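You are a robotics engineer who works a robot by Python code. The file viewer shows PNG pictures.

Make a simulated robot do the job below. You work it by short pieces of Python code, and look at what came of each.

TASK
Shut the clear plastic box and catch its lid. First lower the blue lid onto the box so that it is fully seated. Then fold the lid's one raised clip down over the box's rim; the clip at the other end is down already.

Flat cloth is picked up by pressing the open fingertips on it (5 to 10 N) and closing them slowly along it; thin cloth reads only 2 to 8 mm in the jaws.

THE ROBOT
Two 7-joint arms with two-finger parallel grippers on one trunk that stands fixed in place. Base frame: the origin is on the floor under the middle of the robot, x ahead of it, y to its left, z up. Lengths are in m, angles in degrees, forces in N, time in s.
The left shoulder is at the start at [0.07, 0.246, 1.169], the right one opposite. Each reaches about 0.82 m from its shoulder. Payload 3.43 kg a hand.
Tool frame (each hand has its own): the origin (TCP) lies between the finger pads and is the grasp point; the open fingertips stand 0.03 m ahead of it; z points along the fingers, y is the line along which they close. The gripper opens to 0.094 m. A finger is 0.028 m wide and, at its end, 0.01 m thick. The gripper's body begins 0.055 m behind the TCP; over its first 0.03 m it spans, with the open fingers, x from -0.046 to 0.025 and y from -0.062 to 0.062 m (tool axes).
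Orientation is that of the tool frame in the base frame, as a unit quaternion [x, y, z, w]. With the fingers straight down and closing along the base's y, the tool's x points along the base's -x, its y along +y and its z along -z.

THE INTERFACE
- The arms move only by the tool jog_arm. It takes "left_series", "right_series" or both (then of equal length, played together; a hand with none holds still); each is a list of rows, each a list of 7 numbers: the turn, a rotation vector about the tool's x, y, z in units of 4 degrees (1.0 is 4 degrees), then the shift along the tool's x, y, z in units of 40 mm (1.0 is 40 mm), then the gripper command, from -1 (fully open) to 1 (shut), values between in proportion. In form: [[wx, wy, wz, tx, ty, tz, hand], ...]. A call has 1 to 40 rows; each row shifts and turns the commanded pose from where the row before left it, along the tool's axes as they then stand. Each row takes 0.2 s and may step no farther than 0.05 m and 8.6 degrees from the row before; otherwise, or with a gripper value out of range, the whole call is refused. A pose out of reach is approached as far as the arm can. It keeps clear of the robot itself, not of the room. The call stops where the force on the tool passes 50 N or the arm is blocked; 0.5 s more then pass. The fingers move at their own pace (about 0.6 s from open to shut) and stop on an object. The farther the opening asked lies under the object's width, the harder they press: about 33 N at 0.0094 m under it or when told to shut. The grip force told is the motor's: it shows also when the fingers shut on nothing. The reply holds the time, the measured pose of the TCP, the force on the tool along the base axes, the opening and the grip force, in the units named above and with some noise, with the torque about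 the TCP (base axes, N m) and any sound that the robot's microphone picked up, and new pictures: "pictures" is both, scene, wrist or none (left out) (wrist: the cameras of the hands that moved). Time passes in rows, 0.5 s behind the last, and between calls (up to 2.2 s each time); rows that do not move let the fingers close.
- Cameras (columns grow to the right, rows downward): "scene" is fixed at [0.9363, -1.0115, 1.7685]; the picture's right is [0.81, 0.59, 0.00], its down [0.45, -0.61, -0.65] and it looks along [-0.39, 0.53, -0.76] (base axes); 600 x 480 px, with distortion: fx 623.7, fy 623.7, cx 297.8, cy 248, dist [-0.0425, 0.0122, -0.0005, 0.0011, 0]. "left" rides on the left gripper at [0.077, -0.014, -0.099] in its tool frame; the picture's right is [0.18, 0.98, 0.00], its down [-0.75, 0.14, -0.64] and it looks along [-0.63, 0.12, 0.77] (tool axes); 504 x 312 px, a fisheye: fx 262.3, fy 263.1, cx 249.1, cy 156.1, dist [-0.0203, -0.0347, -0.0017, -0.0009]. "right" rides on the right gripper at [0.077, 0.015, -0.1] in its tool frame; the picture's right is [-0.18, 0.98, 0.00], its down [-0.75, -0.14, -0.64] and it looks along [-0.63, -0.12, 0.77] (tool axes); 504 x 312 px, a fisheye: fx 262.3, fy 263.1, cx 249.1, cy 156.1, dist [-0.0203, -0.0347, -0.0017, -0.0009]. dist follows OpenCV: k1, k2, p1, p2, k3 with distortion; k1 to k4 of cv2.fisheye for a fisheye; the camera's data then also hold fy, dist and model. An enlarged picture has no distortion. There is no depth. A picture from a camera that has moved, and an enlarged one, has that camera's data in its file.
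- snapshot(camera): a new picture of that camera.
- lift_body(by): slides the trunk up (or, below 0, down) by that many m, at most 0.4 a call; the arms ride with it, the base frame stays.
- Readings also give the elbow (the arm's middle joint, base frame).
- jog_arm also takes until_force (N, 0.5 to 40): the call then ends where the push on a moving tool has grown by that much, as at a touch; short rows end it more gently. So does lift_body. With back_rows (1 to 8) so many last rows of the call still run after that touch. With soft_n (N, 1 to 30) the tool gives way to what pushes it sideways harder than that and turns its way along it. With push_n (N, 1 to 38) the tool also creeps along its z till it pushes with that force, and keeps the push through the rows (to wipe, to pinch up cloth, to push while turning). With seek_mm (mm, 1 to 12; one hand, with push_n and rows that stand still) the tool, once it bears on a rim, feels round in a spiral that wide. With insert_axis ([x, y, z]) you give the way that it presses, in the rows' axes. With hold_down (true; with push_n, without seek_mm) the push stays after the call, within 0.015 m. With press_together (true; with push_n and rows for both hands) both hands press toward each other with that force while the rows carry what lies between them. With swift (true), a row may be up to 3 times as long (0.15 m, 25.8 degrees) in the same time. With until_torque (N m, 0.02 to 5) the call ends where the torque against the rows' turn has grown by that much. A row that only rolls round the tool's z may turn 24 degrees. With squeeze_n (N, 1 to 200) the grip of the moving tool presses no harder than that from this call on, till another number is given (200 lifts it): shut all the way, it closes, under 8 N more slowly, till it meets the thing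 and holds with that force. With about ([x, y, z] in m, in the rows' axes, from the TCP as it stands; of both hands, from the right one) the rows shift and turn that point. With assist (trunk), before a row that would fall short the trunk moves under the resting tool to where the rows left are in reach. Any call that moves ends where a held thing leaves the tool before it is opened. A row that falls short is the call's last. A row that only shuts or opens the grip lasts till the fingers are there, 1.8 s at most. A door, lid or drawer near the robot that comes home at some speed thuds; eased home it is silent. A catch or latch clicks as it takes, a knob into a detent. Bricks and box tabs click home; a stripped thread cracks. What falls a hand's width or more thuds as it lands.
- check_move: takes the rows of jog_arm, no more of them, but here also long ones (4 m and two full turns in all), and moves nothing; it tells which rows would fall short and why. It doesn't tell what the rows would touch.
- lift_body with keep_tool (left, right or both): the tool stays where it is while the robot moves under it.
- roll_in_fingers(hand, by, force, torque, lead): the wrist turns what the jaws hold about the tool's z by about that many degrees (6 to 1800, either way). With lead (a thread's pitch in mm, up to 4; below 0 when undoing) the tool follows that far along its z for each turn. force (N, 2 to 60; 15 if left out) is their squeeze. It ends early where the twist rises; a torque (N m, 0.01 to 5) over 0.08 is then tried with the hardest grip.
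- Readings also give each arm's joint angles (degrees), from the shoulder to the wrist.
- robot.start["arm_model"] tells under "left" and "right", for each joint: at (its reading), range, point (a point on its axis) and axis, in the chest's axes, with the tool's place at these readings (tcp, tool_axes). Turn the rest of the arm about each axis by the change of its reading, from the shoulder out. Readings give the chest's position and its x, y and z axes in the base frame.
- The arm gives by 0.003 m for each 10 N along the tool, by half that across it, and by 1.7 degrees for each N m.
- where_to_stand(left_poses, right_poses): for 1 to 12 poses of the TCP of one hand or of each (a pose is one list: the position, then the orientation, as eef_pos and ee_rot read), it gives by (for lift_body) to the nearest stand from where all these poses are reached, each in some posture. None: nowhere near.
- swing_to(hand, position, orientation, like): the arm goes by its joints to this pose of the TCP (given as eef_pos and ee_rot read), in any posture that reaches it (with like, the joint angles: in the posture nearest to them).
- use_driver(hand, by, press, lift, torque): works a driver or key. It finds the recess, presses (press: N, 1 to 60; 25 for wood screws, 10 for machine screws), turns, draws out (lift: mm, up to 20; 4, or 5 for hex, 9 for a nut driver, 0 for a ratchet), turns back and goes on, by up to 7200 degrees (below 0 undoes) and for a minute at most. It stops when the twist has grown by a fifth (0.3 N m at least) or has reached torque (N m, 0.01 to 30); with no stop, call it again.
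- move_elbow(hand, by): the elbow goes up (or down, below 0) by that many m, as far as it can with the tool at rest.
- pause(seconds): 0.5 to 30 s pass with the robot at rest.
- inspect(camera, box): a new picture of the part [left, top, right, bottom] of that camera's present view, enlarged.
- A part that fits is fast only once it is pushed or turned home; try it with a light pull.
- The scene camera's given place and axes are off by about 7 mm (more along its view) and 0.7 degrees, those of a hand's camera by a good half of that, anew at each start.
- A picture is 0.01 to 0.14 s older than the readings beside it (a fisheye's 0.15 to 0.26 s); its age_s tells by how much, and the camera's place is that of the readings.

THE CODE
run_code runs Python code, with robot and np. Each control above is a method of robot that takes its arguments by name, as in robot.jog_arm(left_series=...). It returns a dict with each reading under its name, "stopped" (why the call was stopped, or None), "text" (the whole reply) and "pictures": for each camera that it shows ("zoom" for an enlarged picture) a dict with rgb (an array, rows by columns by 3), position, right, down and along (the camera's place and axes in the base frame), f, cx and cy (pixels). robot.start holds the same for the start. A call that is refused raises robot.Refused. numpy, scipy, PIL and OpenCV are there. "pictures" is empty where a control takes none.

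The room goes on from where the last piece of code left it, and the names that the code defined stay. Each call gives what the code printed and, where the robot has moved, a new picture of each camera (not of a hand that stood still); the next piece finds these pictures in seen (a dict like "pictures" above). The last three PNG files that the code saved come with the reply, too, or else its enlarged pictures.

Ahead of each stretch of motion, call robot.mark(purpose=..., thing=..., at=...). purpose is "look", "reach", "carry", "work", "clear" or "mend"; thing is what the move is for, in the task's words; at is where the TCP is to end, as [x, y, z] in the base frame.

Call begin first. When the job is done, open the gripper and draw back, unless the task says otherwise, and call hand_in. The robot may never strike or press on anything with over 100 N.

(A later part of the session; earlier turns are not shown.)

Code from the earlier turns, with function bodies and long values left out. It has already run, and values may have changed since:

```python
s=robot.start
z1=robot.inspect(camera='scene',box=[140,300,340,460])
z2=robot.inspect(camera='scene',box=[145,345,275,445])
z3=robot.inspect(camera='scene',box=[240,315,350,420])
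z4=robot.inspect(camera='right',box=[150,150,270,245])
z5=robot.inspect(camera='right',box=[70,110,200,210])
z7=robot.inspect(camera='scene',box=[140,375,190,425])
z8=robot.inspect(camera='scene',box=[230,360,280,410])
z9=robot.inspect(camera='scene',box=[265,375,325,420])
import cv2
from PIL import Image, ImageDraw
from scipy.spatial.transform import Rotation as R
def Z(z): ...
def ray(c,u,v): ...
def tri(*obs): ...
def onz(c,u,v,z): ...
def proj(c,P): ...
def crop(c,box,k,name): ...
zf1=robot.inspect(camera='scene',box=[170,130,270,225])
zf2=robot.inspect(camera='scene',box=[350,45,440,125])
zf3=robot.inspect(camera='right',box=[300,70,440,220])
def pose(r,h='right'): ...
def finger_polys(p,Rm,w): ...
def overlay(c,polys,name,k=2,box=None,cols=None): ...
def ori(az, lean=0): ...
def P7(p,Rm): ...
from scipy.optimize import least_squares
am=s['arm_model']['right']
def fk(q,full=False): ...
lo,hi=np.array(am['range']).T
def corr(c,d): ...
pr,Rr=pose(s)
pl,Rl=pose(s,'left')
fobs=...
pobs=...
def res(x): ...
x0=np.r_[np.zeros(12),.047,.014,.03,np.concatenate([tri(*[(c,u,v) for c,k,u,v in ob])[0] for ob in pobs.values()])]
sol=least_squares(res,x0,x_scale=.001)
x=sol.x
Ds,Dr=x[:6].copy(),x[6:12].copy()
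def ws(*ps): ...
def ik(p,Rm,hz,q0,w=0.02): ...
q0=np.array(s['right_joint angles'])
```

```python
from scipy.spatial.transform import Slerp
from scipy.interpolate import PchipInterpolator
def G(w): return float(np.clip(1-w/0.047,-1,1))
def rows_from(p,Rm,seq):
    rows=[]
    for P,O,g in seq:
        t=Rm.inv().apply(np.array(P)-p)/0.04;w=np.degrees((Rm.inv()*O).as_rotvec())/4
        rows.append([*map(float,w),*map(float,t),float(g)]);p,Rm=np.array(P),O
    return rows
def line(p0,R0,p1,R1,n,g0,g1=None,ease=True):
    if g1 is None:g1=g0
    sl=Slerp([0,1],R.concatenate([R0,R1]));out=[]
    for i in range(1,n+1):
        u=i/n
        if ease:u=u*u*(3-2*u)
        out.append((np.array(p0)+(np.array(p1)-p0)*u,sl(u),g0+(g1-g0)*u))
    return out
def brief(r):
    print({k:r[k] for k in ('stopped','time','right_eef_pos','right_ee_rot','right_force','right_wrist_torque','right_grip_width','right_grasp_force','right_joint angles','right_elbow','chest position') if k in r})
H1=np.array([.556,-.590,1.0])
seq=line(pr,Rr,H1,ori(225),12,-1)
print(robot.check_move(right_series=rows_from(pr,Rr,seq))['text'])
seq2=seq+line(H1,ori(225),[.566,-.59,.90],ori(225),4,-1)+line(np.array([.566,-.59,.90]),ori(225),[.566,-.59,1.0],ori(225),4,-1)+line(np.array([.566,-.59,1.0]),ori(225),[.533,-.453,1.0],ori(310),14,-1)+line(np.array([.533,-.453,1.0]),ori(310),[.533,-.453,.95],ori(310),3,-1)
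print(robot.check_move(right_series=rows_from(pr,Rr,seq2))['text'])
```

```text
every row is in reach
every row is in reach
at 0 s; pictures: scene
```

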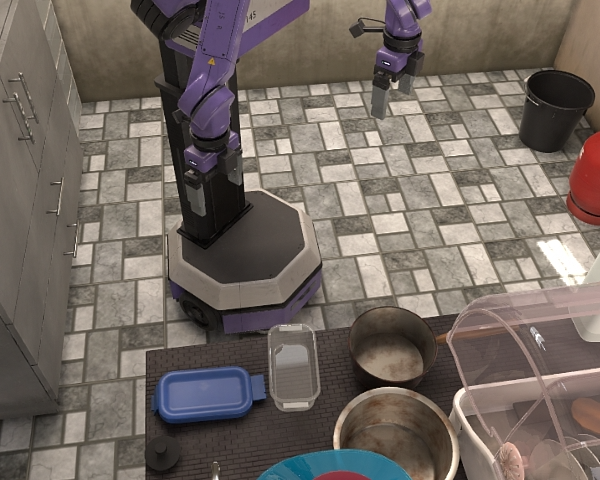

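```python
H1=np.array([.564,-.591,0.99])
robot.mark(purpose='reach',thing='blue lid',at=[.566,-.59,.75])
r1=robot.jog_arm(right_series=rows_from(pr,Rr,line(pr,Rr,H1,ori(225),12,-1)))
brief(r1)
h1=robot.snapshot(camera='right');print(h1['text'])
c1=h1['pictures']['right']
print(proj(c1,np.array([[.555,-.6,.73],[.5435,-.4657,.76],[.6517,-.595,.76],[.4346,-.723,.74]])))
```

```text
{'stopped': None, 'time': 3.0, 'right_eef_pos': [0.5621, -0.5922, 0.9899], 'right_ee_rot': [-0.382, 0.924, 0.001, -0.002], 'right_force': [0.1, 0.3, -0.4], 'right_wrist_torque': [-0.04, -0.01, -0.01], 'right_grip_width': 0.0937, 'right_grasp_force': 0.0, 'right_joint angles': [100.9, 13.9, -69.4, 42.6, -145.2, 99.6, 51.6], 'right_elbow': [0.3399, -0.3427, 1.2128], 'chest position': [0.0002, -0.0002, 1.1689]}
taken
[[247.6473  23.1568]
 [332.5738  77.7189]
 [211.1797  86.7408]
 [220.2595 -86.4091]]
at 3 s; pictures: scene, right
```

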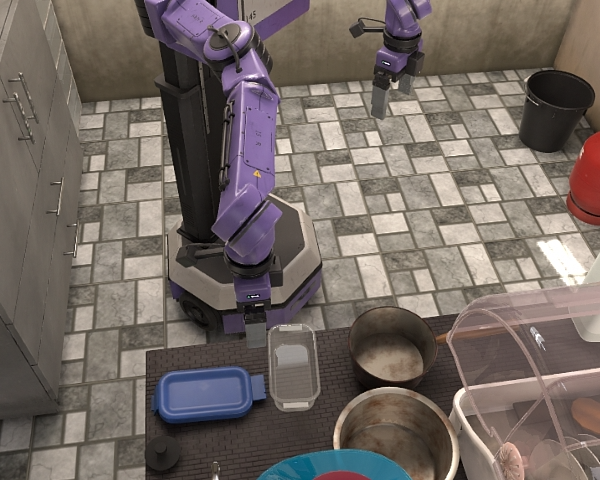

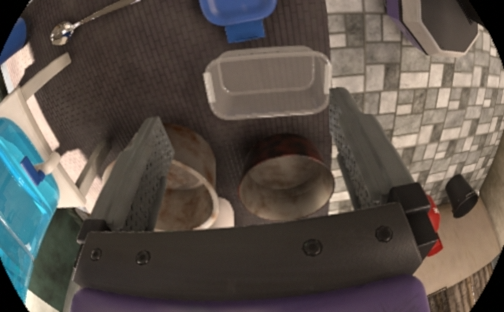

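```python
y1=robot.inspect(camera='right',box=[195,0,340,125])
y2=robot.inspect(camera='right',box=[195,0,285,60])
y3=robot.inspect(camera='scene',box=[200,275,300,355])
for z in (y1,y2,y3): print({a:(b if a!='rgb' else b.shape) for a,b in Z(z).items()})
print(y1.keys(),h1.keys())
```

```text
{'position': array([ 0.4991, -0.6377,  1.0886]), 'right': array([-0.5624,  0.8269,  0.0047]), 'down': array([0.6368, 0.4293, 0.6404]), 'along': array([ 0.5276,  0.3632, -0.768 ]), 'f': 754.8, 'cx': 183.3, 'cy': 571.1, 'age_s': 0.262, 'rgb': (504, 504, 3)}
{'position': array([ 0.4991, -0.6377,  1.0886]), 'right': array([-0.5624,  0.8269,  0.0047]), 'down': array([0.6368, 0.4293, 0.6404]), 'along': array([ 0.5276,  0.3632, -0.768 ]), 'f': 1252.6, 'cx': 304.3, 'cy': 930.0, 'age_s': 0.262, 'rgb': (504, 504, 3)}
{'position': array([ 0.9363, -1.0115,  1.7685]), 'right': array([0.8052, 0.593 , 0.    ]), 'down': array([ 0.4484, -0.6089, -0.6544]), 'along': array([-0.3881,  0.5269, -0.7562]), 'f': 3718.4, 'cx': 585.9, 'cy': -161.4, 'age_s': 0.039, 'rgb': (479, 600, 3)}
dict_keys(['stopped', 'text', '2.88 times; it has an f, cx and cy of its own', 'pictures']) dict_keys(['stopped', 'text', 'taken', 'pictures'])
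at 3 s; pictures: 054_zoom.png, 055_zoom.png, 056_zoom.png
```

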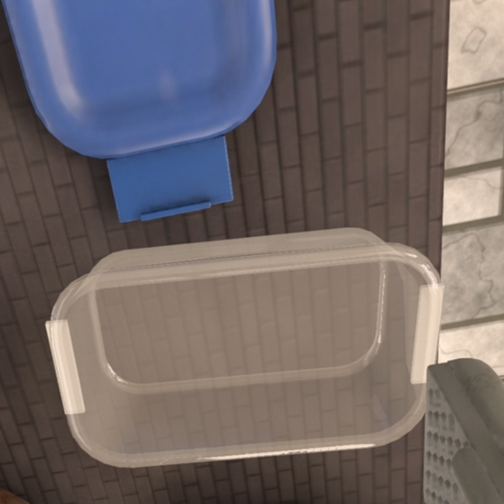

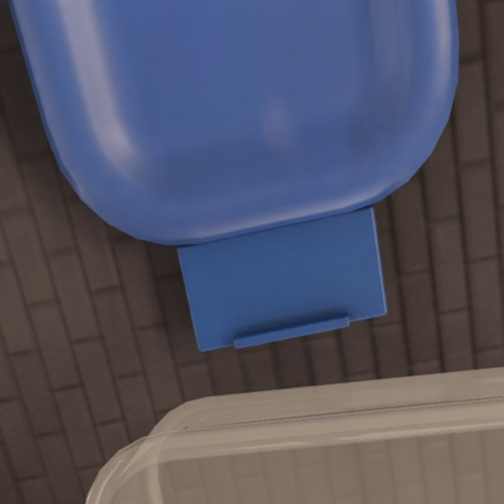

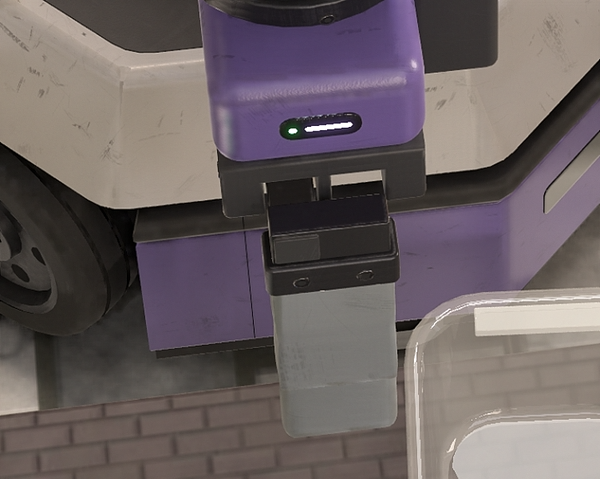

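```python
r2=robot.lift_body(by=-0.14);brief(r2)
h2=robot.snapshot(camera='right');c2=h2['pictures']['right']
print(proj(c2,np.array([[.555,-.6,.73],[.5435,-.4657,.76],[.6517,-.595,.76]])))
w1=robot.inspect(camera='right',box=[175,0,315,110])
w2=robot.inspect(camera='right',box=[160,90,400,230])
w3=robot.inspect(camera='scene',box=[210,310,310,410])
for z in (w1,w2,w3): print({a:(b if a!='rgb' else b.shape) for a,b in Z(z).items()})
```

```text
{'stopped': None, 'time': 5.4, 'right_eef_pos': [0.5626, -0.5915, 0.8497], 'right_ee_rot': [-0.382, 0.924, 0.0, -0.001], 'right_force': [-0.3, 1.5, 0.7], 'right_wrist_torque': [0.01, -0.03, 0.03], 'right_grip_width': 0.0937, 'right_grasp_force': 0.1, 'right_joint angles': [101.2, 13.6, -69.4, 43.2, -145.3, 99.5, 51.4], 'right_elbow': [0.342, -0.3415, 1.071], 'chest position': [0.0001, -0.0, 1.0285]}
[[246.7527  51.3995]
 [369.7582 135.8317]
 [193.1367 149.1418]]
{'position': array([ 0.4989, -0.6363,  0.9495]), 'right': array([-0.5636,  0.826 ,  0.0017]), 'down': array([0.635 , 0.432 , 0.6404]), 'along': array([ 0.5283,  0.362 , -0.768 ]), 'f': 789.9, 'cx': 267.7, 'cy': 603.2, 'age_s': 0.249, 'rgb': (504, 504, 3)}
{'position': array([ 0.4989, -0.6363,  0.9495]), 'right': array([-0.5636,  0.826 ,  0.0017]), 'down': array([0.635 , 0.432 , 0.6404]), 'along': array([ 0.5283,  0.362 , -0.768 ]), 'f': 480.5, 'cx': 175.5, 'cy': 242.9, 'age_s': 0.249, 'rgb': (504, 504, 3)}
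{'position': array([ 0.9363, -1.0115,  1.7685]), 'right': array([0.8052, 0.593 , 0.    ]), 'down': array([ 0.4484, -0.6089, -0.6544]), 'along': array([-0.3881,  0.5269, -0.7562]), 'f': 2967.3, 'cx': 480.9, 'cy': -295.4, 'age_s': 0.026, 'rgb': (479, 600, 3)}
at 5 s; pictures: scene, right, left, 059_zoom.png, 060_zoom.png, 061_zoom.png
```

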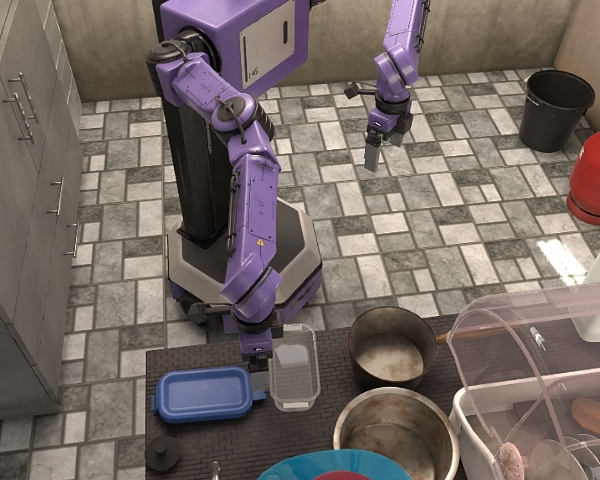

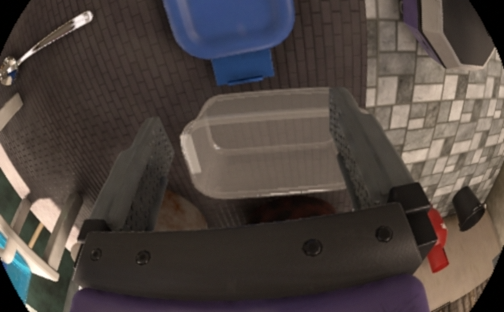

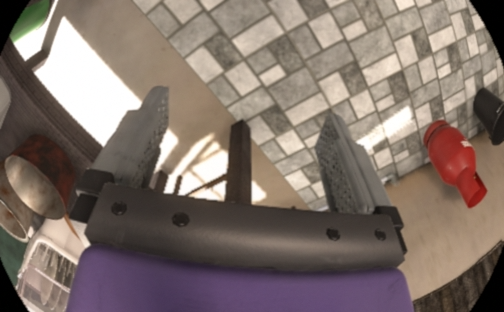

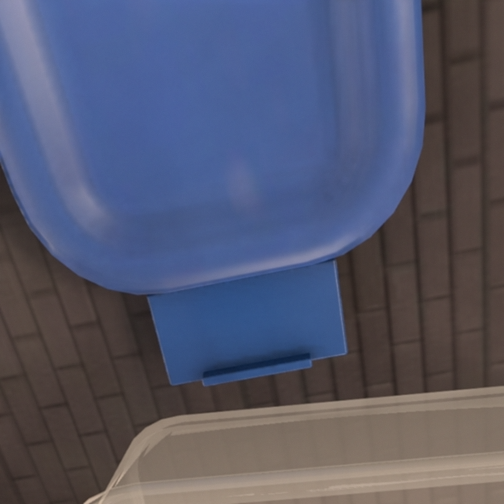

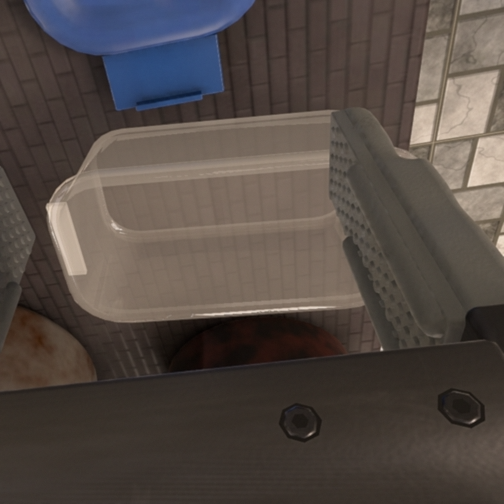

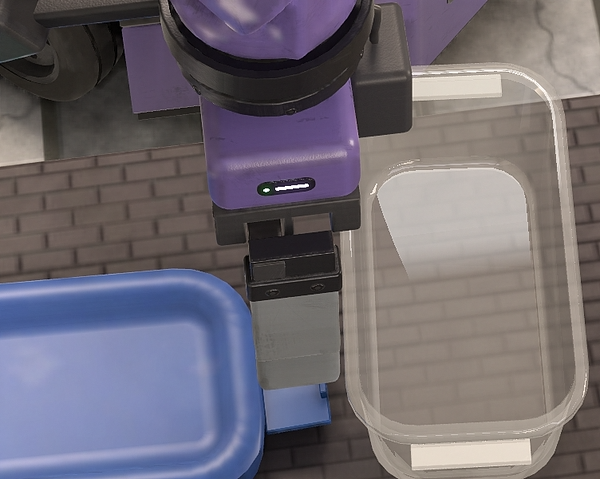

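```python
w4=robot.inspect(camera='right',box=[170,105,250,200])
def sheet(items,name,k=8,half=25,ncol=3):
    W=2*half*k;n=len(items);S=Image.new('RGB',(W*min(n,ncol),W*((n+ncol-1)//ncol)))
    for i,(c,u,v) in enumerate(items):
        u0,v0=int(round(u))-half,int(round(v))-half
        im=Image.fromarray(Z(c)['rgb']).crop((u0,v0,u0+2*half,v0+2*half)).resize((W,W),Image.BICUBIC);d=ImageDraw.Draw(im)
        X,Y=(u-u0+.5)*k,(v-v0+.5)*k
        d.ellipse([X-2,Y-2,X+2,Y+2],fill='red');d.text((3,3),f'{i}: {u:.1f},{v:.1f}',fill='yellow');d.rectangle([0,0,W-1,W-1],outline='black')
        S.paste(im,(W*(i%ncol),W*(i//ncol)))
    S.save(name)
crop(y1,(30,270,130,440),6,'a.png');crop(y1,(360,230,460,400),6,'b.png');crop(w4,(0,0,504,504),2,'c.png')
```

```text
at 5 s; pictures: a.png, b.png, c.png
```

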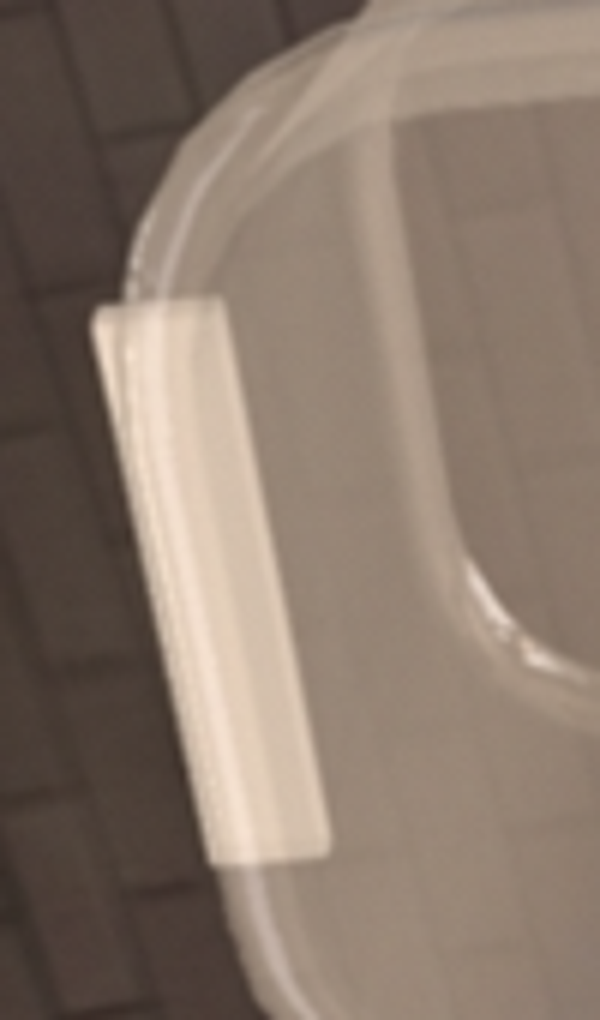

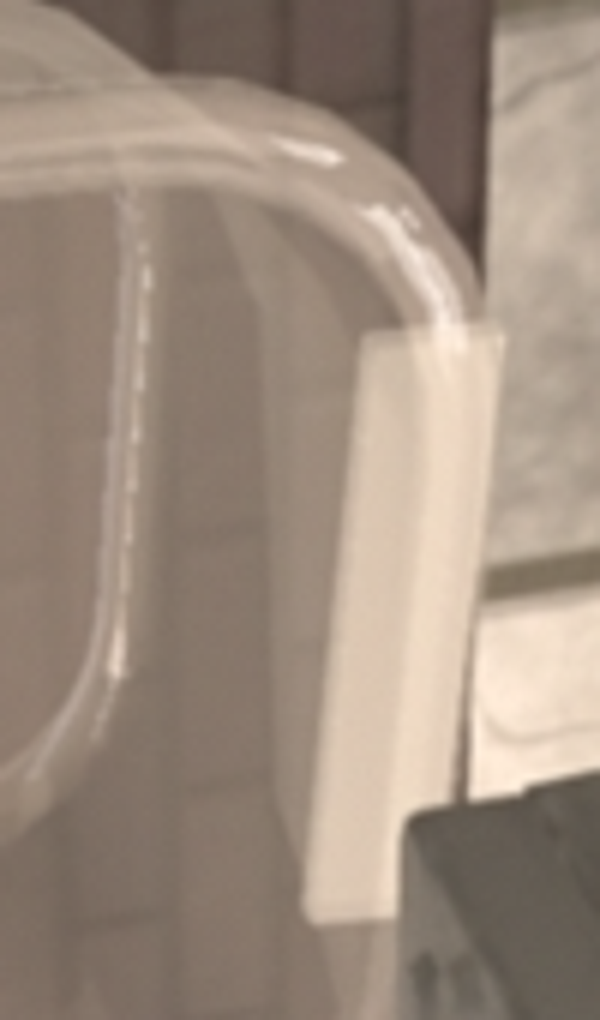

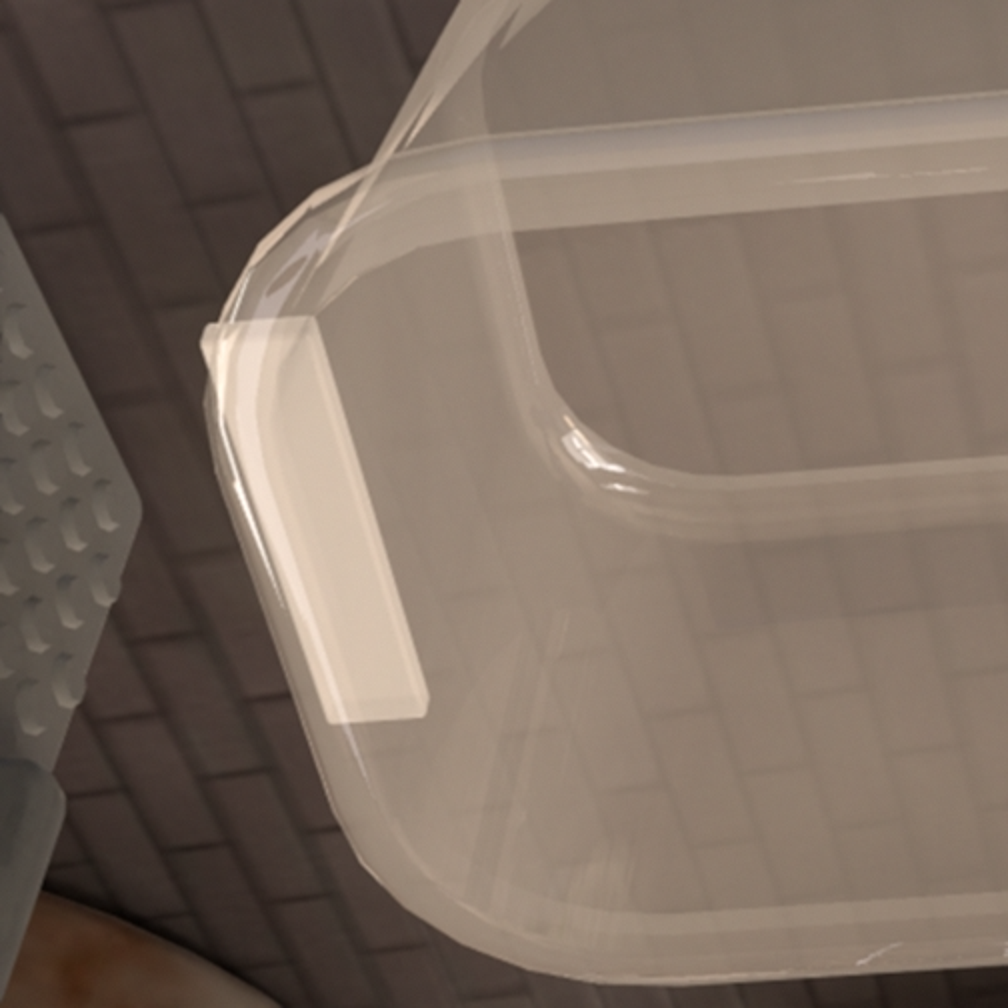

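```python
crop(z3,(170,25,400,160),5,'a.png');crop(z9,(30,200,570,400),2,'b.png');crop(w3,(230,330,360,440),6,'c.png')
```

```text
at 5 s; pictures: a.png, b.png, c.png
```

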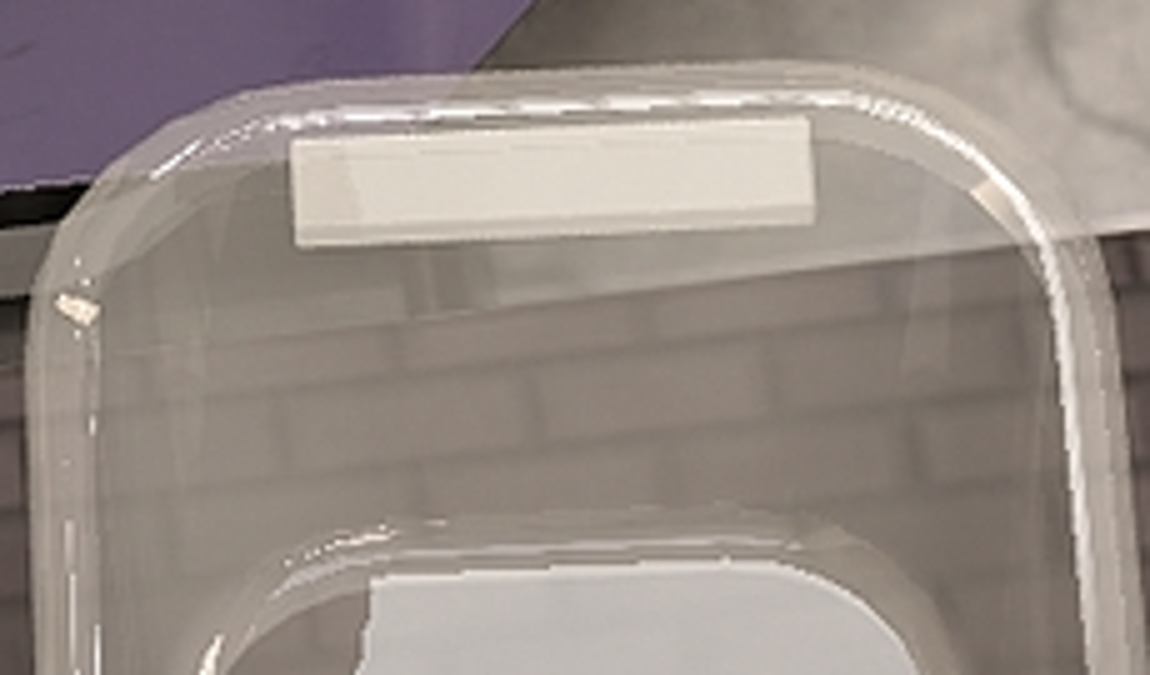

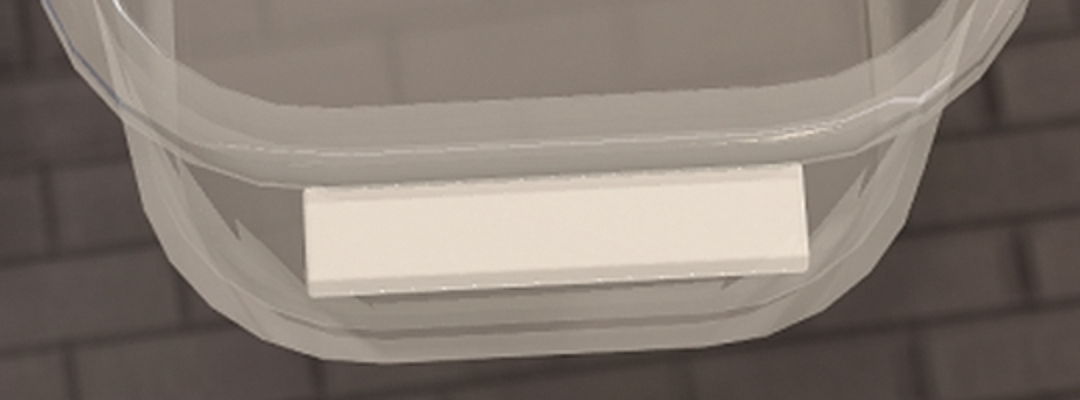

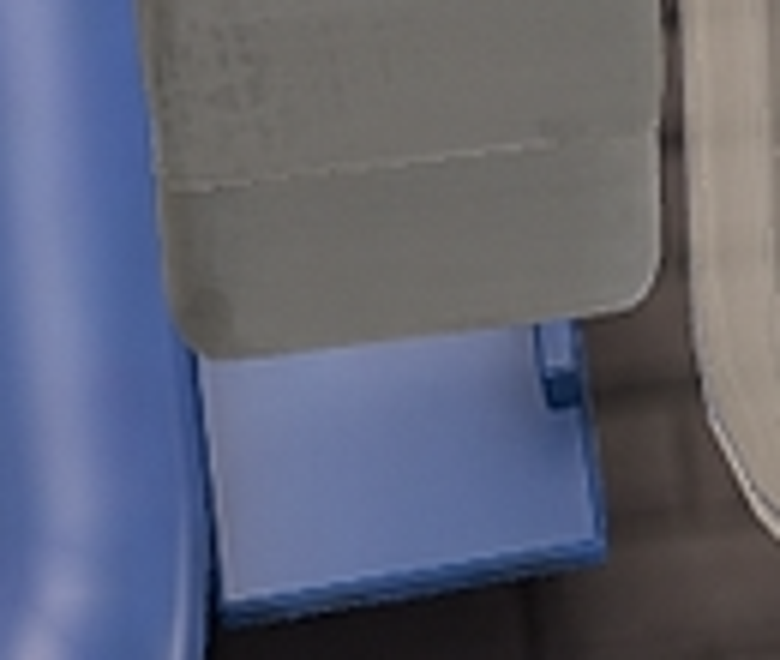

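```python
pobs={'clipF':[(z8,'s',377,136.5),(z4,'r0',162,181.5),(y2,'r1',387,315),(w1,'r2',346.5,354)],
'clipN':[(z8,'s',408,361),(z4,'r0',119,239.5),(y2,'r1',199,351),(w1,'r2',170,385)],
'hingeF':[(z8,'s',257,156),(z4,'r0',114.5,157),(y2,'r1',373,207.5),(w1,'r2',336,260)],
'hingeN':[(z8,'s',280,383),(y2,'r1',176.5,248),(w1,'r2',147,296)],
'dcF':[(z7,'s',222,94),(z5,'r0',96.5,178.5)],'dcN':[(z7,'s',224,332),(z5,'r0',80,240)]}
# ledge obs: cam,key,end(+1 A),outer?,top?,side(+1 R),u,v
lobs=[(z3,'s',1,1,1,-1,227.7,52.7),(z3,'s',1,1,1,1,331.5,48.1),(z3,'s',1,0,0,-1,228.9,73.9),(z3,'s',1,0,0,1,332.7,68.9),
(z9,'s',-1,0,1,-1,181.5,293.5),(z9,'s',-1,0,1,1,430.5,281),(z9,'s',-1,1,0,-1,183.5,348.5),(z9,'s',-1,1,0,1,433.5,335.5),
(y1,'r1',-1,1,1,-1,44.7,322.8),(y1,'r1',-1,0,0,-1,66.5,318.8),(y1,'r1',-1,1,1,1,64.7,413.8),(y1,'r1',-1,0,1,1,84,412.2),
(y1,'r1',1,0,0,-1,419.8,285),(y1,'r1',1,1,1,-1,443.7,284.8),(y1,'r1',1,0,1,1,411.2,383.7),
(w4,'r2',-1,1,1,-1,99,172),(w4,'r2',-1,1,0,-1,102.5,162),(w4,'r2',-1,0,0,-1,157.5,157.5),(w4,'r2',-1,1,1,1,164,361.5),(w4,'r2',-1,0,1,1,212,357.5),(w4,'r2',-1,0,0,1,214.5,348),
(z4,'r0',1,1,0,-1,325.5,156.8),(z4,'r0',1,0,1,-1,312,173),(z4,'r0',1,0,1,1,394.3,218.5),(z4,'r0',1,1,1,1,408.3,206.5),(z4,'r0',1,1,0,1,407.8,202)]
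def baxes(yaw):
    return np.array([np.cos(yaw),np.sin(yaw),0]),np.array([np.sin(yaw),-np.cos(yaw),0])
def res(x):
    D={'s':x[:6],'r':x[6:12]}
    for j in range(3):D['r%d'%j]=x[6:12]+x[23+6*j:29+6*j]
    hw,hx,hz=x[12:15];bx,by,yaw,zt,Lo,Li,lw,th=x[15:23];e1,e2=baxes(yaw);out=[]
    for c,k,(p,Rm),sx,sy,u,v in fobs:
        P=p+Rm.apply([sx*hx,sy*hw,hz]);out+=list((proj(corr(c,D[k]),P)[0]-[u,v])/2.5)
    for c,r,u in ((y3,r1,339),(w3,r2,297.8)):
        p,Rm=pose(r);out.append((proj(corr(c,D['s']),p+Rm.apply([0,-.053,.01]))[0,0]-u)/2)
    for i,(n,ob) in enumerate(pobs.items()):
        for c,k,u,v in ob: out+=list((proj(corr(c,D[k]),x[41+3*i:44+3*i])[0]-[u,v])/1.)
    for c,k,en,o,t,sd,u,v in lobs:
        P=np.array([bx,by,zt-(0 if t else th)])+e1*en*(Lo if o else Li)+e2*sd*lw
        out+=list((proj(corr(c,D[k]),P)[0]-[u,v])/.7)
    out+=list(x[:3]/[.005,.005,.01])+list(x[3:6]/np.radians(.5))+list(x[6:9]/[.003,.003,.005])+list(x[9:12]/np.radians(.3))+[(hw-.047)/.001,(hx-.014)/.0005,(hz-.03)/.0005]
    out+=list((x[23:41].reshape(3,6)/([.0004]*3+[np.radians(.12)]*3)).ravel())
    return np.array(out)
x0=np.r_[Ds,Dr,.047,.014,.03,.5976,-.53,np.radians(130),.7625,.084,.076,.022,.002,np.zeros(18),np.concatenate([tri(*[(c,u,v) for c,k,u,v in ob])[0] for ob in pobs.values()])]
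sol=least_squares(res,x0,x_scale=.001);x=sol.x
print(sol.cost,x[:3],np.degrees(x[3:6]),x[6:9],np.degrees(x[9:12]),x[12:15])
print('box',x[15:23],np.degrees(x[17]))
PT={n:x[41+3*i:44+3*i] for i,n in enumerate(pobs)};print(PT)
sd=np.sqrt(np.diag(np.linalg.inv(sol.jac.T@sol.jac)));print(sd[15:23],sd[41:47])
Ds,Dr=x[:6].copy(),x[6:12].copy();DD={'s':Ds,'r':Dr,**{'r%d'%j:x[6:12]+x[23+6*j:29+6*j] for j in range(3)}};BX=x[15:23].copy()
print(res(x).round(1))
```

```text
20.266529456309364 [ 0.0017 -0.0029 -0.    ] [-0.0896  0.8695 -0.5715] [ 0.0021 -0.005   0.0032] [-0.5742  0.0713 -0.0213] [0.0478 0.0138 0.0299]
box [ 0.5987 -0.5322  2.2665  0.7659  0.0847  0.0755  0.0219  0.0026] 129.86031239659278
{'clipF': array([ 0.5562, -0.568 ,  0.736 ]), 'clipN': array([ 0.5909, -0.6029,  0.7365]), 'hingeF': array([ 0.539 , -0.5847,  0.7336]), 'hingeN': array([ 0.5736, -0.6202,  0.7347]), 'dcF': array([ 0.4176, -0.7057,  0.745 ]), 'dcN': array([ 0.453 , -0.741 ,  0.7451])}
[0.0004 0.0005 0.0014 0.001  0.0002 0.0002 0.0001 0.0001] [0.0005 0.0005 0.0012 0.0005 0.0005 0.0012]
[ 0.3  0.2 -0.1 -0.3  0.2  0.6 -0.4 -0.  -0.3 -0.1  0.7 -0.2  0.1 -0.2
 -0.3 -1.1 -0.   0.4  0.4  0.5 -0.7  0.2  0.9 -0.5  0.1  0.2 -0.7 -0.9
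  0.1 -0.2 -1.   1.  -0.7  0.3  0.4  0.6  1.2  0.9 -0.6  0.1  0.4 -0.2
  0.3  0.1 -0.4  0.5 -0.   0.1  0.1 -0.5  0.1  0.6  0.   0.  -0.  -0.
 -0.1 -0.   0.2  0.1  0.5 -0.5 -0.3 -0.3  0.2  0.2 -0.1  0.9  0.  -0.4
 -0.5 -0.3  0.8 -0.3  0.1  0.3 -0.1  0.9 -0.2  0.3 -0.1  0.4  0.   0.2
  0.3 -0.1  0.2  0.3 -0.2 -0.7  0.5 -1.3 -0.  -0.2 -0.9 -0.2 -0.4  0.
  0.6  0.6 -0.2  0.4  0.1 -0.4  0.1 -0.   0.2 -0.8 -0.7  0.6  0.1  0.6
  0.3 -0.6 -0.  -0.2  1.7 -1.1  0.7 -1.7  0.6 -1.9  0.2 -0.1  0.8 -0.3
 -0.2 -0.2  0.1  0.  -0.4 -0.6  0.1  0.3  0.4 -0.2 -0.4  0.8 -0.8 -0.1
 -0.5  0.2 -0.2 -0.3  1. ]
at 5 s; pictures: none, as the robot has not moved
```

```python
def ortho(c,ctr,ex,ey,nx,ny,resn=.0003):
    ii,jj=np.meshgrid(np.arange(nx)-nx/2,np.arange(ny)-ny/2)
    P=np.array(ctr)+resn*(ii[...,None]*np.array(ex)+jj[...,None]*np.array(ey))
    uv=proj(c,P.reshape(-1,3)).reshape(ny,nx,2).astype(np.float32)
    return cv2.remap(Z(c)['rgb'],uv[...,0],uv[...,1],cv2.INTER_CUBIC)
def hp(a):
    a=a.astype(np.float32).mean(2);a=cv2.GaussianBlur(a,(0,0),1.2)-cv2.GaussianBlur(a,(0,0),8);return (a-a.mean())/a.std()
C=lambda c,k:corr(c,DD[k])
for A,B in ((C(z1,'s'),C(z4,'r0')),(C(y1,'r1'),C(z4,'r0')),(C(w2,'r2'),C(z4,'r0')),(C(z1,'s'),C(y1,'r1'))):
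    zs=np.arange(.712,.73,.0005);sc=[(hp(ortho(A,[.528,-.545,zz],[1,0,0],[0,1,0],90,90))*hp(ortho(B,[.528,-.545,zz],[1,0,0],[0,1,0],90,90))).mean() for zz in zs]
    print(zs[np.argmax(sc)],max(sc))
def rrect(a,b,r,n=7):
    P=[]
    for k,(sx,sy) in enumerate(((1,1),(-1,1),(-1,-1),(1,-1))):
        for t in np.linspace(0,90,n):
            an=np.radians(90*k+t);P.append([sx*(a-r)+r*np.cos(an),sy*(b-r)+r*np.sin(an),0])
    return np.array(P+P[:1])
Bc=np.array([BX[0],BX[1],0]);Rb=R.from_rotvec([0,0,BX[2]]);e1,e2=baxes(BX[2])
def boxpolys(zr=.78,a=.081,b=.045,r=.024,Bc=Bc,Rb=Rb):
    out=[Bc+Rb.apply(rrect(a,b,r))+[0,0,zr]]
    for sg in (1,-1): out.append(Bc+Rb.apply([[sg*BX[5],-BX[6],BX[3]],[sg*BX[4],-BX[6],BX[3]],[sg*BX[4],BX[6],BX[3]],[sg*BX[5],BX[6],BX[3]]]))
    return out
overlay(C(z3,'s'),boxpolys(),'a.png');overlay(C(z4,'r0'),boxpolys(),'b.png');overlay(C(w2,'r2'),boxpolys(),'c.png',k=3,box=(20,80,400,350))
```

```text
0.720999999999999 0.82314503
0.720999999999999 0.87366104
0.720999999999999 0.79832274
0.720999999999999 0.87955517
at 5 s; pictures: a.png, b.png, c.png
```

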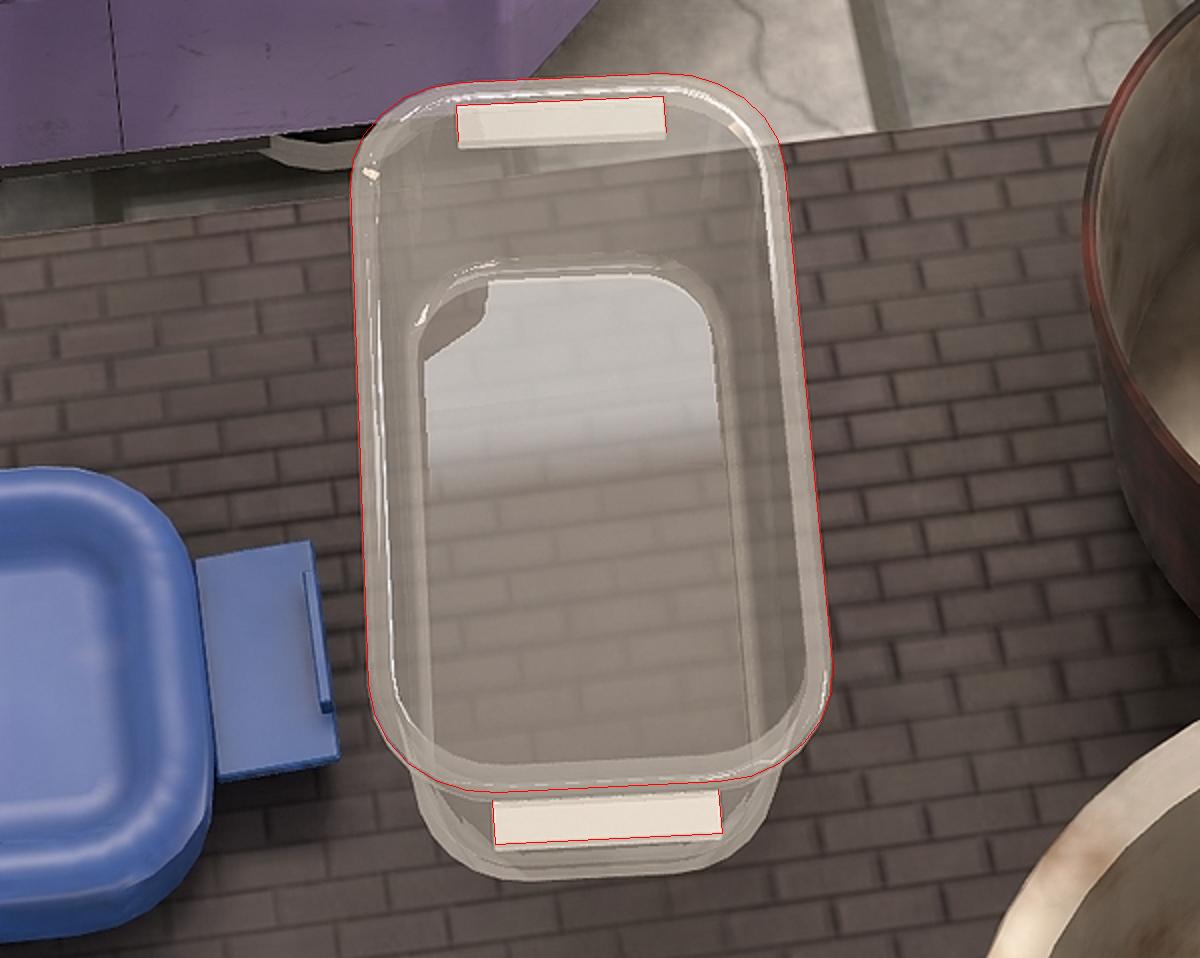

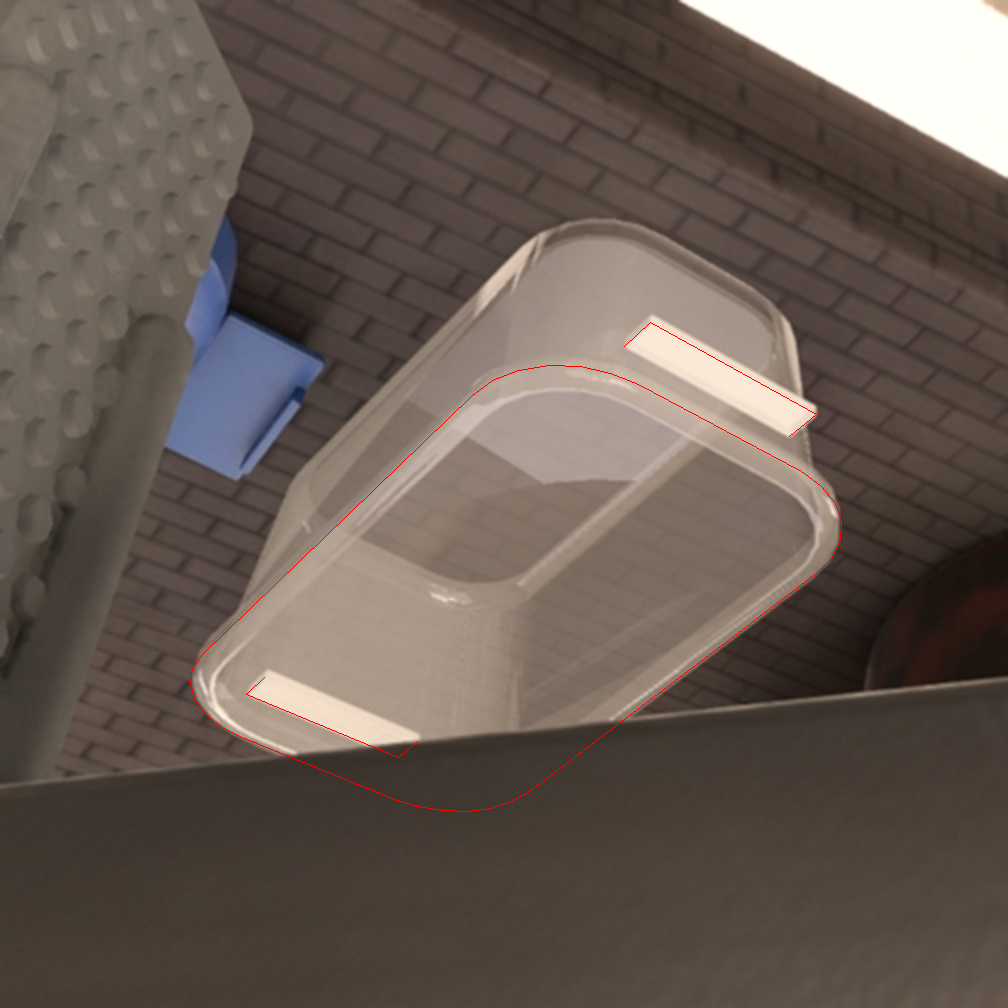

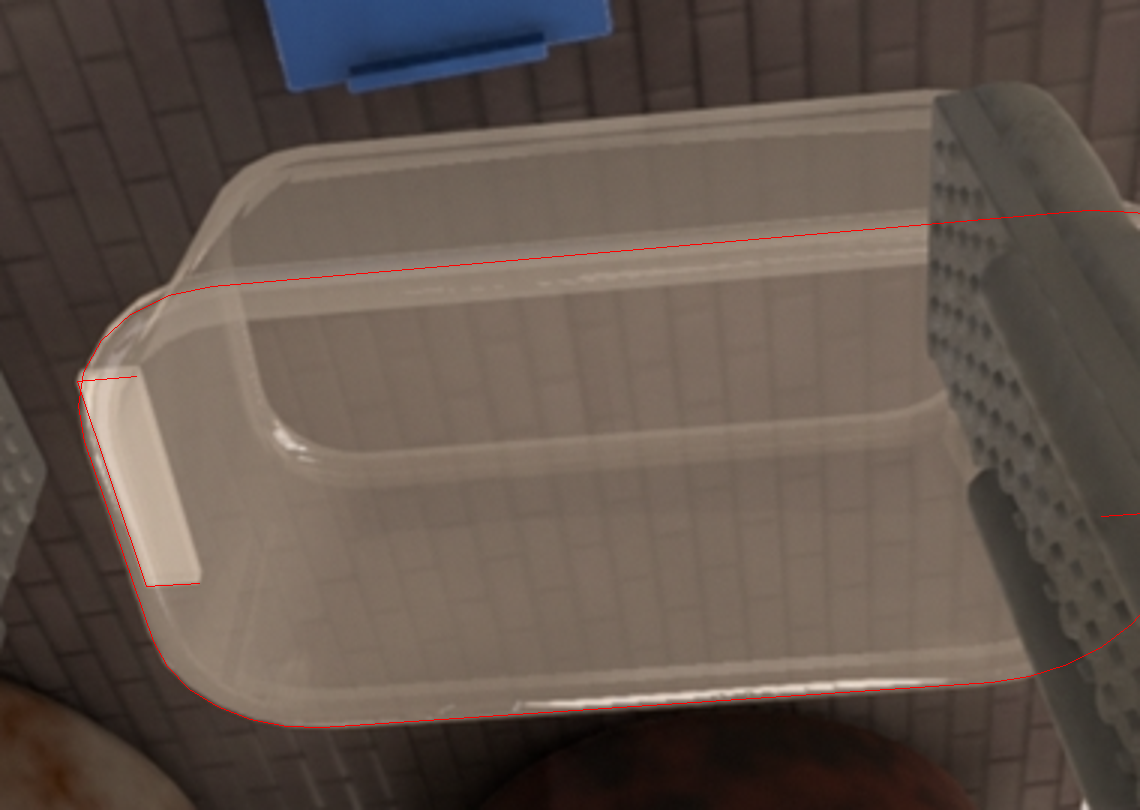

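```python
hm=(PT['hingeF']+PT['hingeN'])/2;dm=(PT['dcF']+PT['dcN'])/2
ax=hm-dm;print(ax,np.linalg.norm(ax),np.degrees(np.arctan2(ax[1],ax[0])))
LA,LB,LR,LS=.0853,.0495,.028,.0135
def lidpolys(Lc,RL,ca=0):
    # ca: angle of raised clip below the lid plane (deg)
    top=rrect(LA,LB,LR);out=[top,top-[0,0,LS]]
    h=np.array([.0868,0,-.002]);Rc=R.from_rotvec([0,np.radians(ca),0])
    out.append(h+Rc.apply([[0,-.0247,.0013],[.024,-.0247,.0013],[.024,.0247,.0013],[0,.0247,.0013]]))
    out.append(np.array([[-.0868,-.0247,-.002],[-.0868,-.0247,-.026],[-.0868,.0247,-.026],[-.0868,.0247,-.002],[-.0868,-.0247,-.002]]))
    return [Lc+RL.apply(o) for o in out]
lyaw=np.arctan2(ax[1],ax[0]);RL=R.from_rotvec([0,0,lyaw])*R.from_rotvec([0,np.radians(4.1),0])
Lc=dm-RL.apply([-.0868,0,-.002]);print(Lc,[ (p[:,2].min(),p[:,2].max()) for p in lidpolys(Lc,RL)])
overlay(C(z2,'s'),lidpolys(Lc,RL,-9),'a.png');overlay(C(z5,'r0'),lidpolys(Lc,RL,-9),'b.png',k=3,box=(50,120,480,380));overlay(C(w1,'r2'),lidpolys(Lc,RL,-9),'c.png')
u=np.array([np.cos(lyaw),np.sin(lyaw),0]);end=Lc+RL.apply([LA,0,0]);Gp=end+u*.0147;Gp[2]=.7525;RG=ori(np.degrees(lyaw)+180);print(end,Gp)
for yy in (-.05,.05):
    P=Gp+RG.apply([-.016,yy,0]);print('gap to box',-(P-Bc)@e2-.045)
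```

```text
[ 0.1209  0.121  -0.0109] 0.1713995400758241 45.00259631865392
[ 0.4967 -0.6621  0.7409] [(np.float64(0.7347515525670402), np.float64(0.7469490165701963)), (np.float64(0.7212861019974723), np.float64(0.7334835660006286)), (np.float64(0.732230159188505), np.float64(0.7339460978524894)), (np.float64(0.7211228023804909), np.float64(0.7450613811708335))]
[ 0.5568 -0.6019  0.7348] [ 0.5672 -0.5915  0.7525]
gap to box -0.003240633488134706
gap to box 0.005722300970290903
at 5 s; pictures: a.png, b.png, c.png
```

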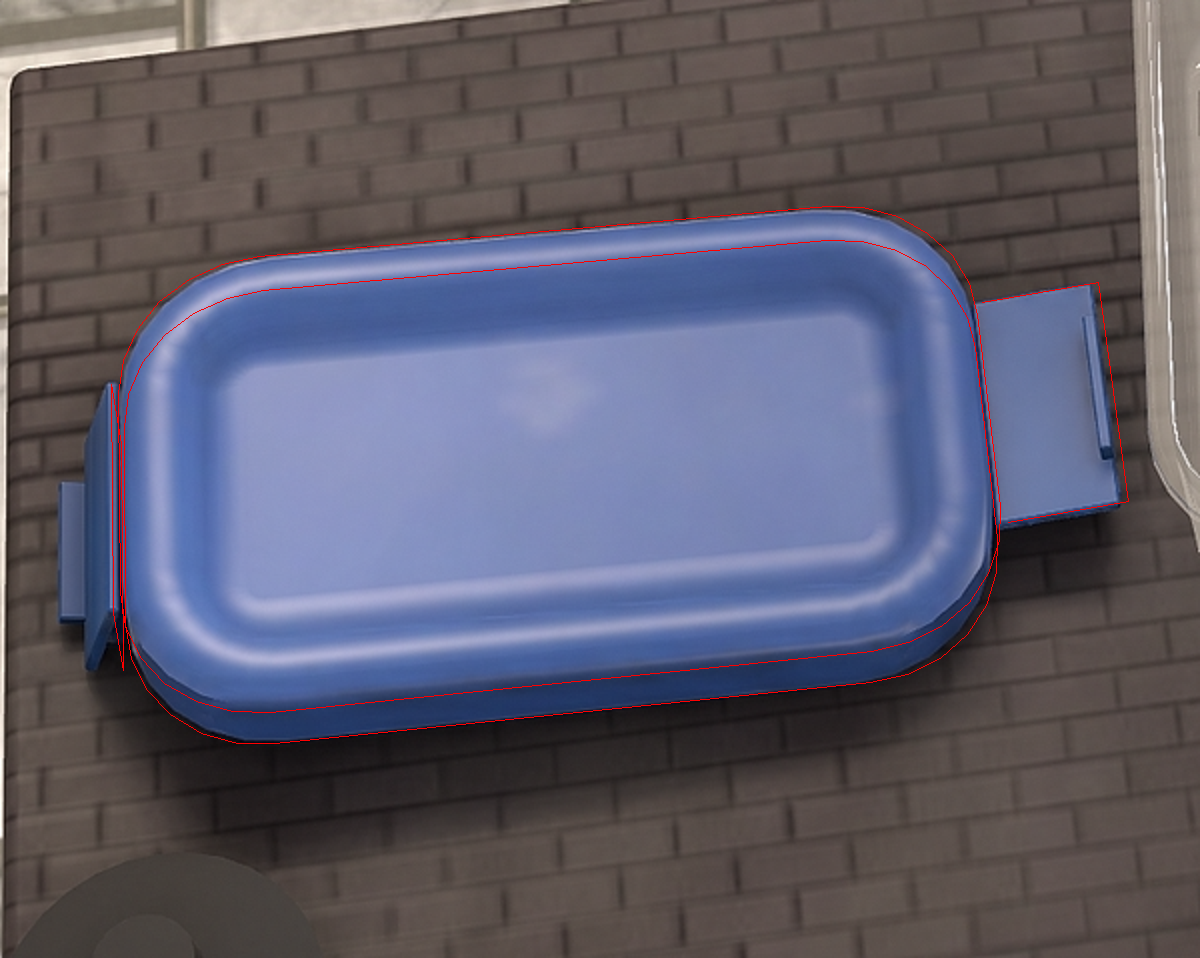

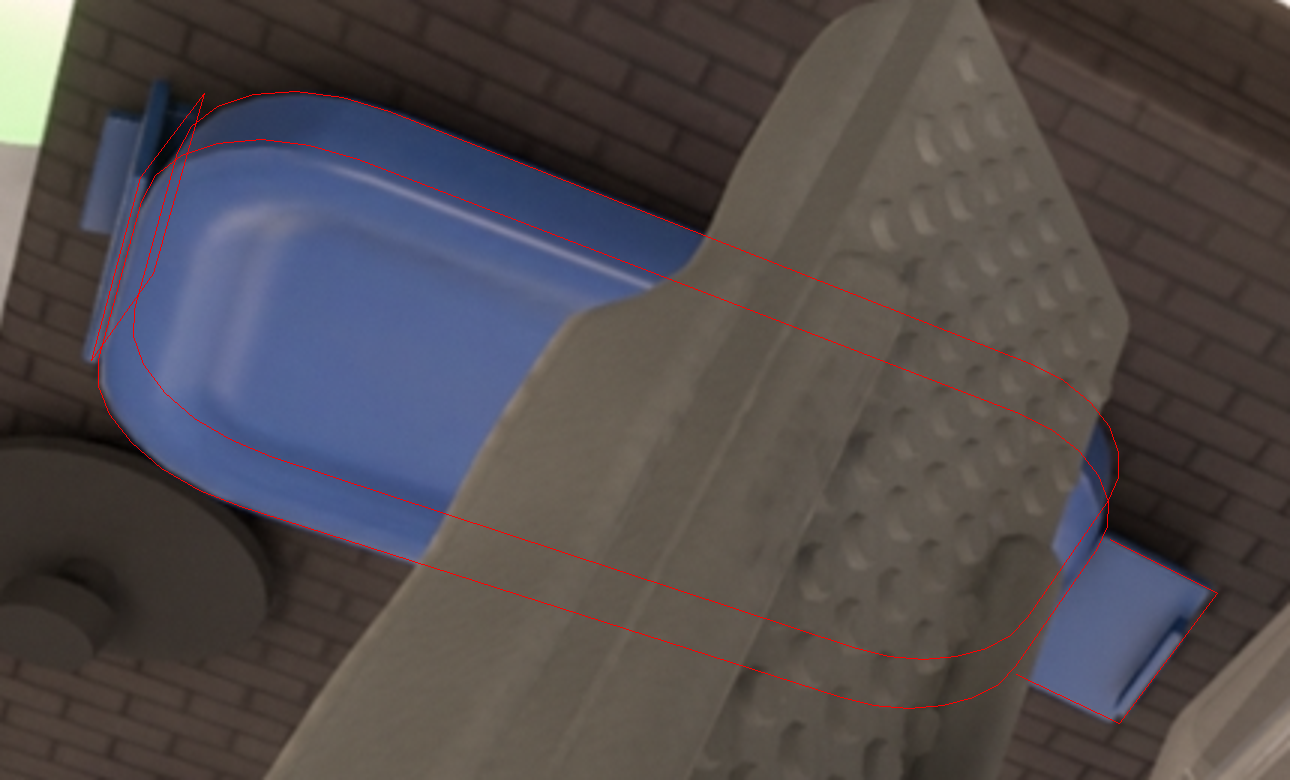

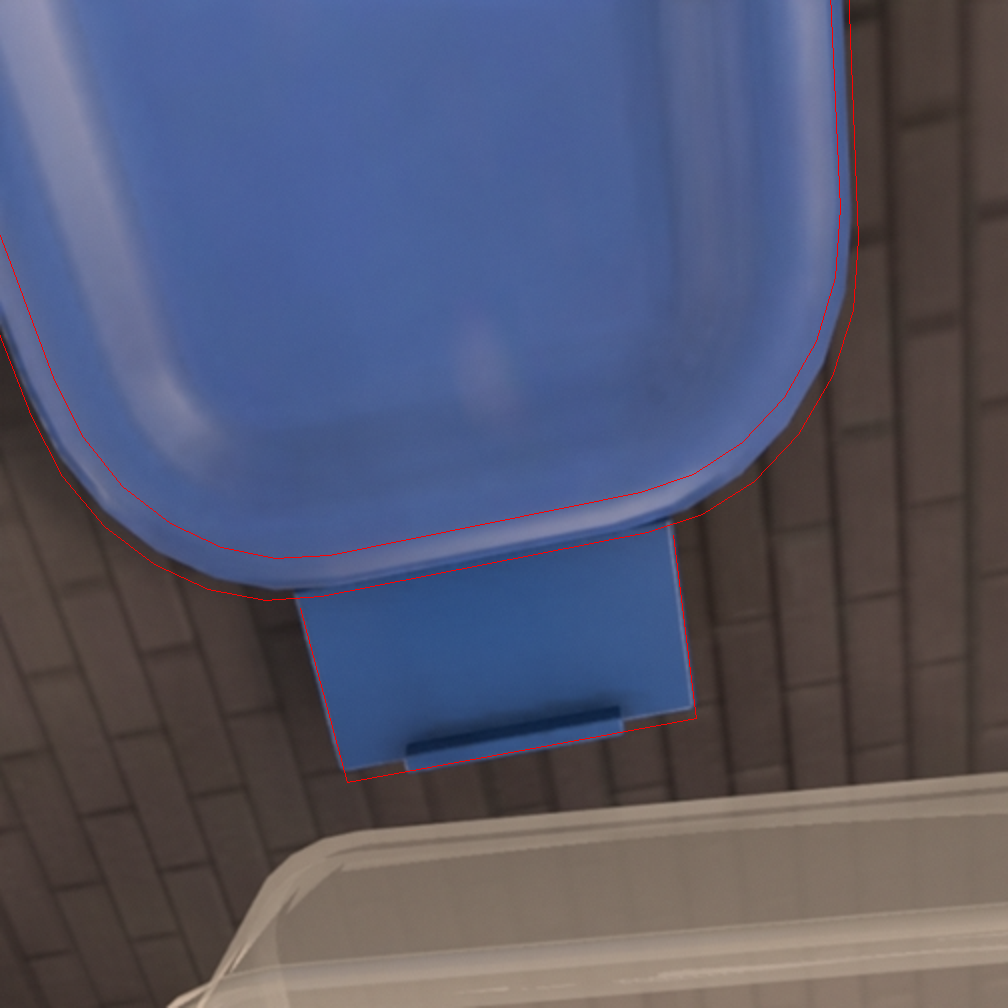

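```python
LA,LB,LR=.0848,.049,.030
RG=ori(225,-5);E=np.array([.5561,-.6026,.7345])+u*.0004
Gp=E-RG.apply([.014,0,.018]);print(Gp)
p,Rm=pose(r2)
W=Gp-RG.apply([0,0,.07])
seq=line(p,Rm,W,RG,4,-1,G(.066),ease=False)
for d in (.058,.046,.034,.023,.014,.007,.002,0): seq.append((Gp-RG.apply([0,0,d]),RG,G(.066)))
rows=rows_from(p,Rm,seq)
ck=robot.check_move(right_series=rows)['text'];print(ck)
if 'every row' in ck:
    robot.mark(purpose='reach',thing='blue lid',at=list(map(float,Gp)))
    r3=robot.jog_arm(right_series=rows,until_force=6);brief(r3)
    v1=robot.inspect(camera='right',box=[140,30,350,190])
    v2=robot.inspect(camera='scene',box=[210,340,310,430])
```

```text
[ 0.5651 -0.5936  0.7537]
every row is in reach
{'stopped': None, 'time': 9.7, 'right_eef_pos': [0.5654, -0.5928, 0.7534], 'right_ee_rot': [-0.385, 0.922, 0.018, 0.04], 'right_force': [0.3, -0.7, -0.4], 'right_wrist_torque': [-0.02, 0.0, 0.01], 'right_grip_width': 0.0659, 'right_grasp_force': 0.0, 'right_joint angles': [91.6, 18.0, -62.9, 38.8, -134.3, 89.7, 53.6], 'right_elbow': [0.3378, -0.3606, 1.0195], 'chest position': [0.0005, -0.0001, 1.0286]}
at 10 s; pictures: scene, right, 066_zoom.png, 067_zoom.png
```

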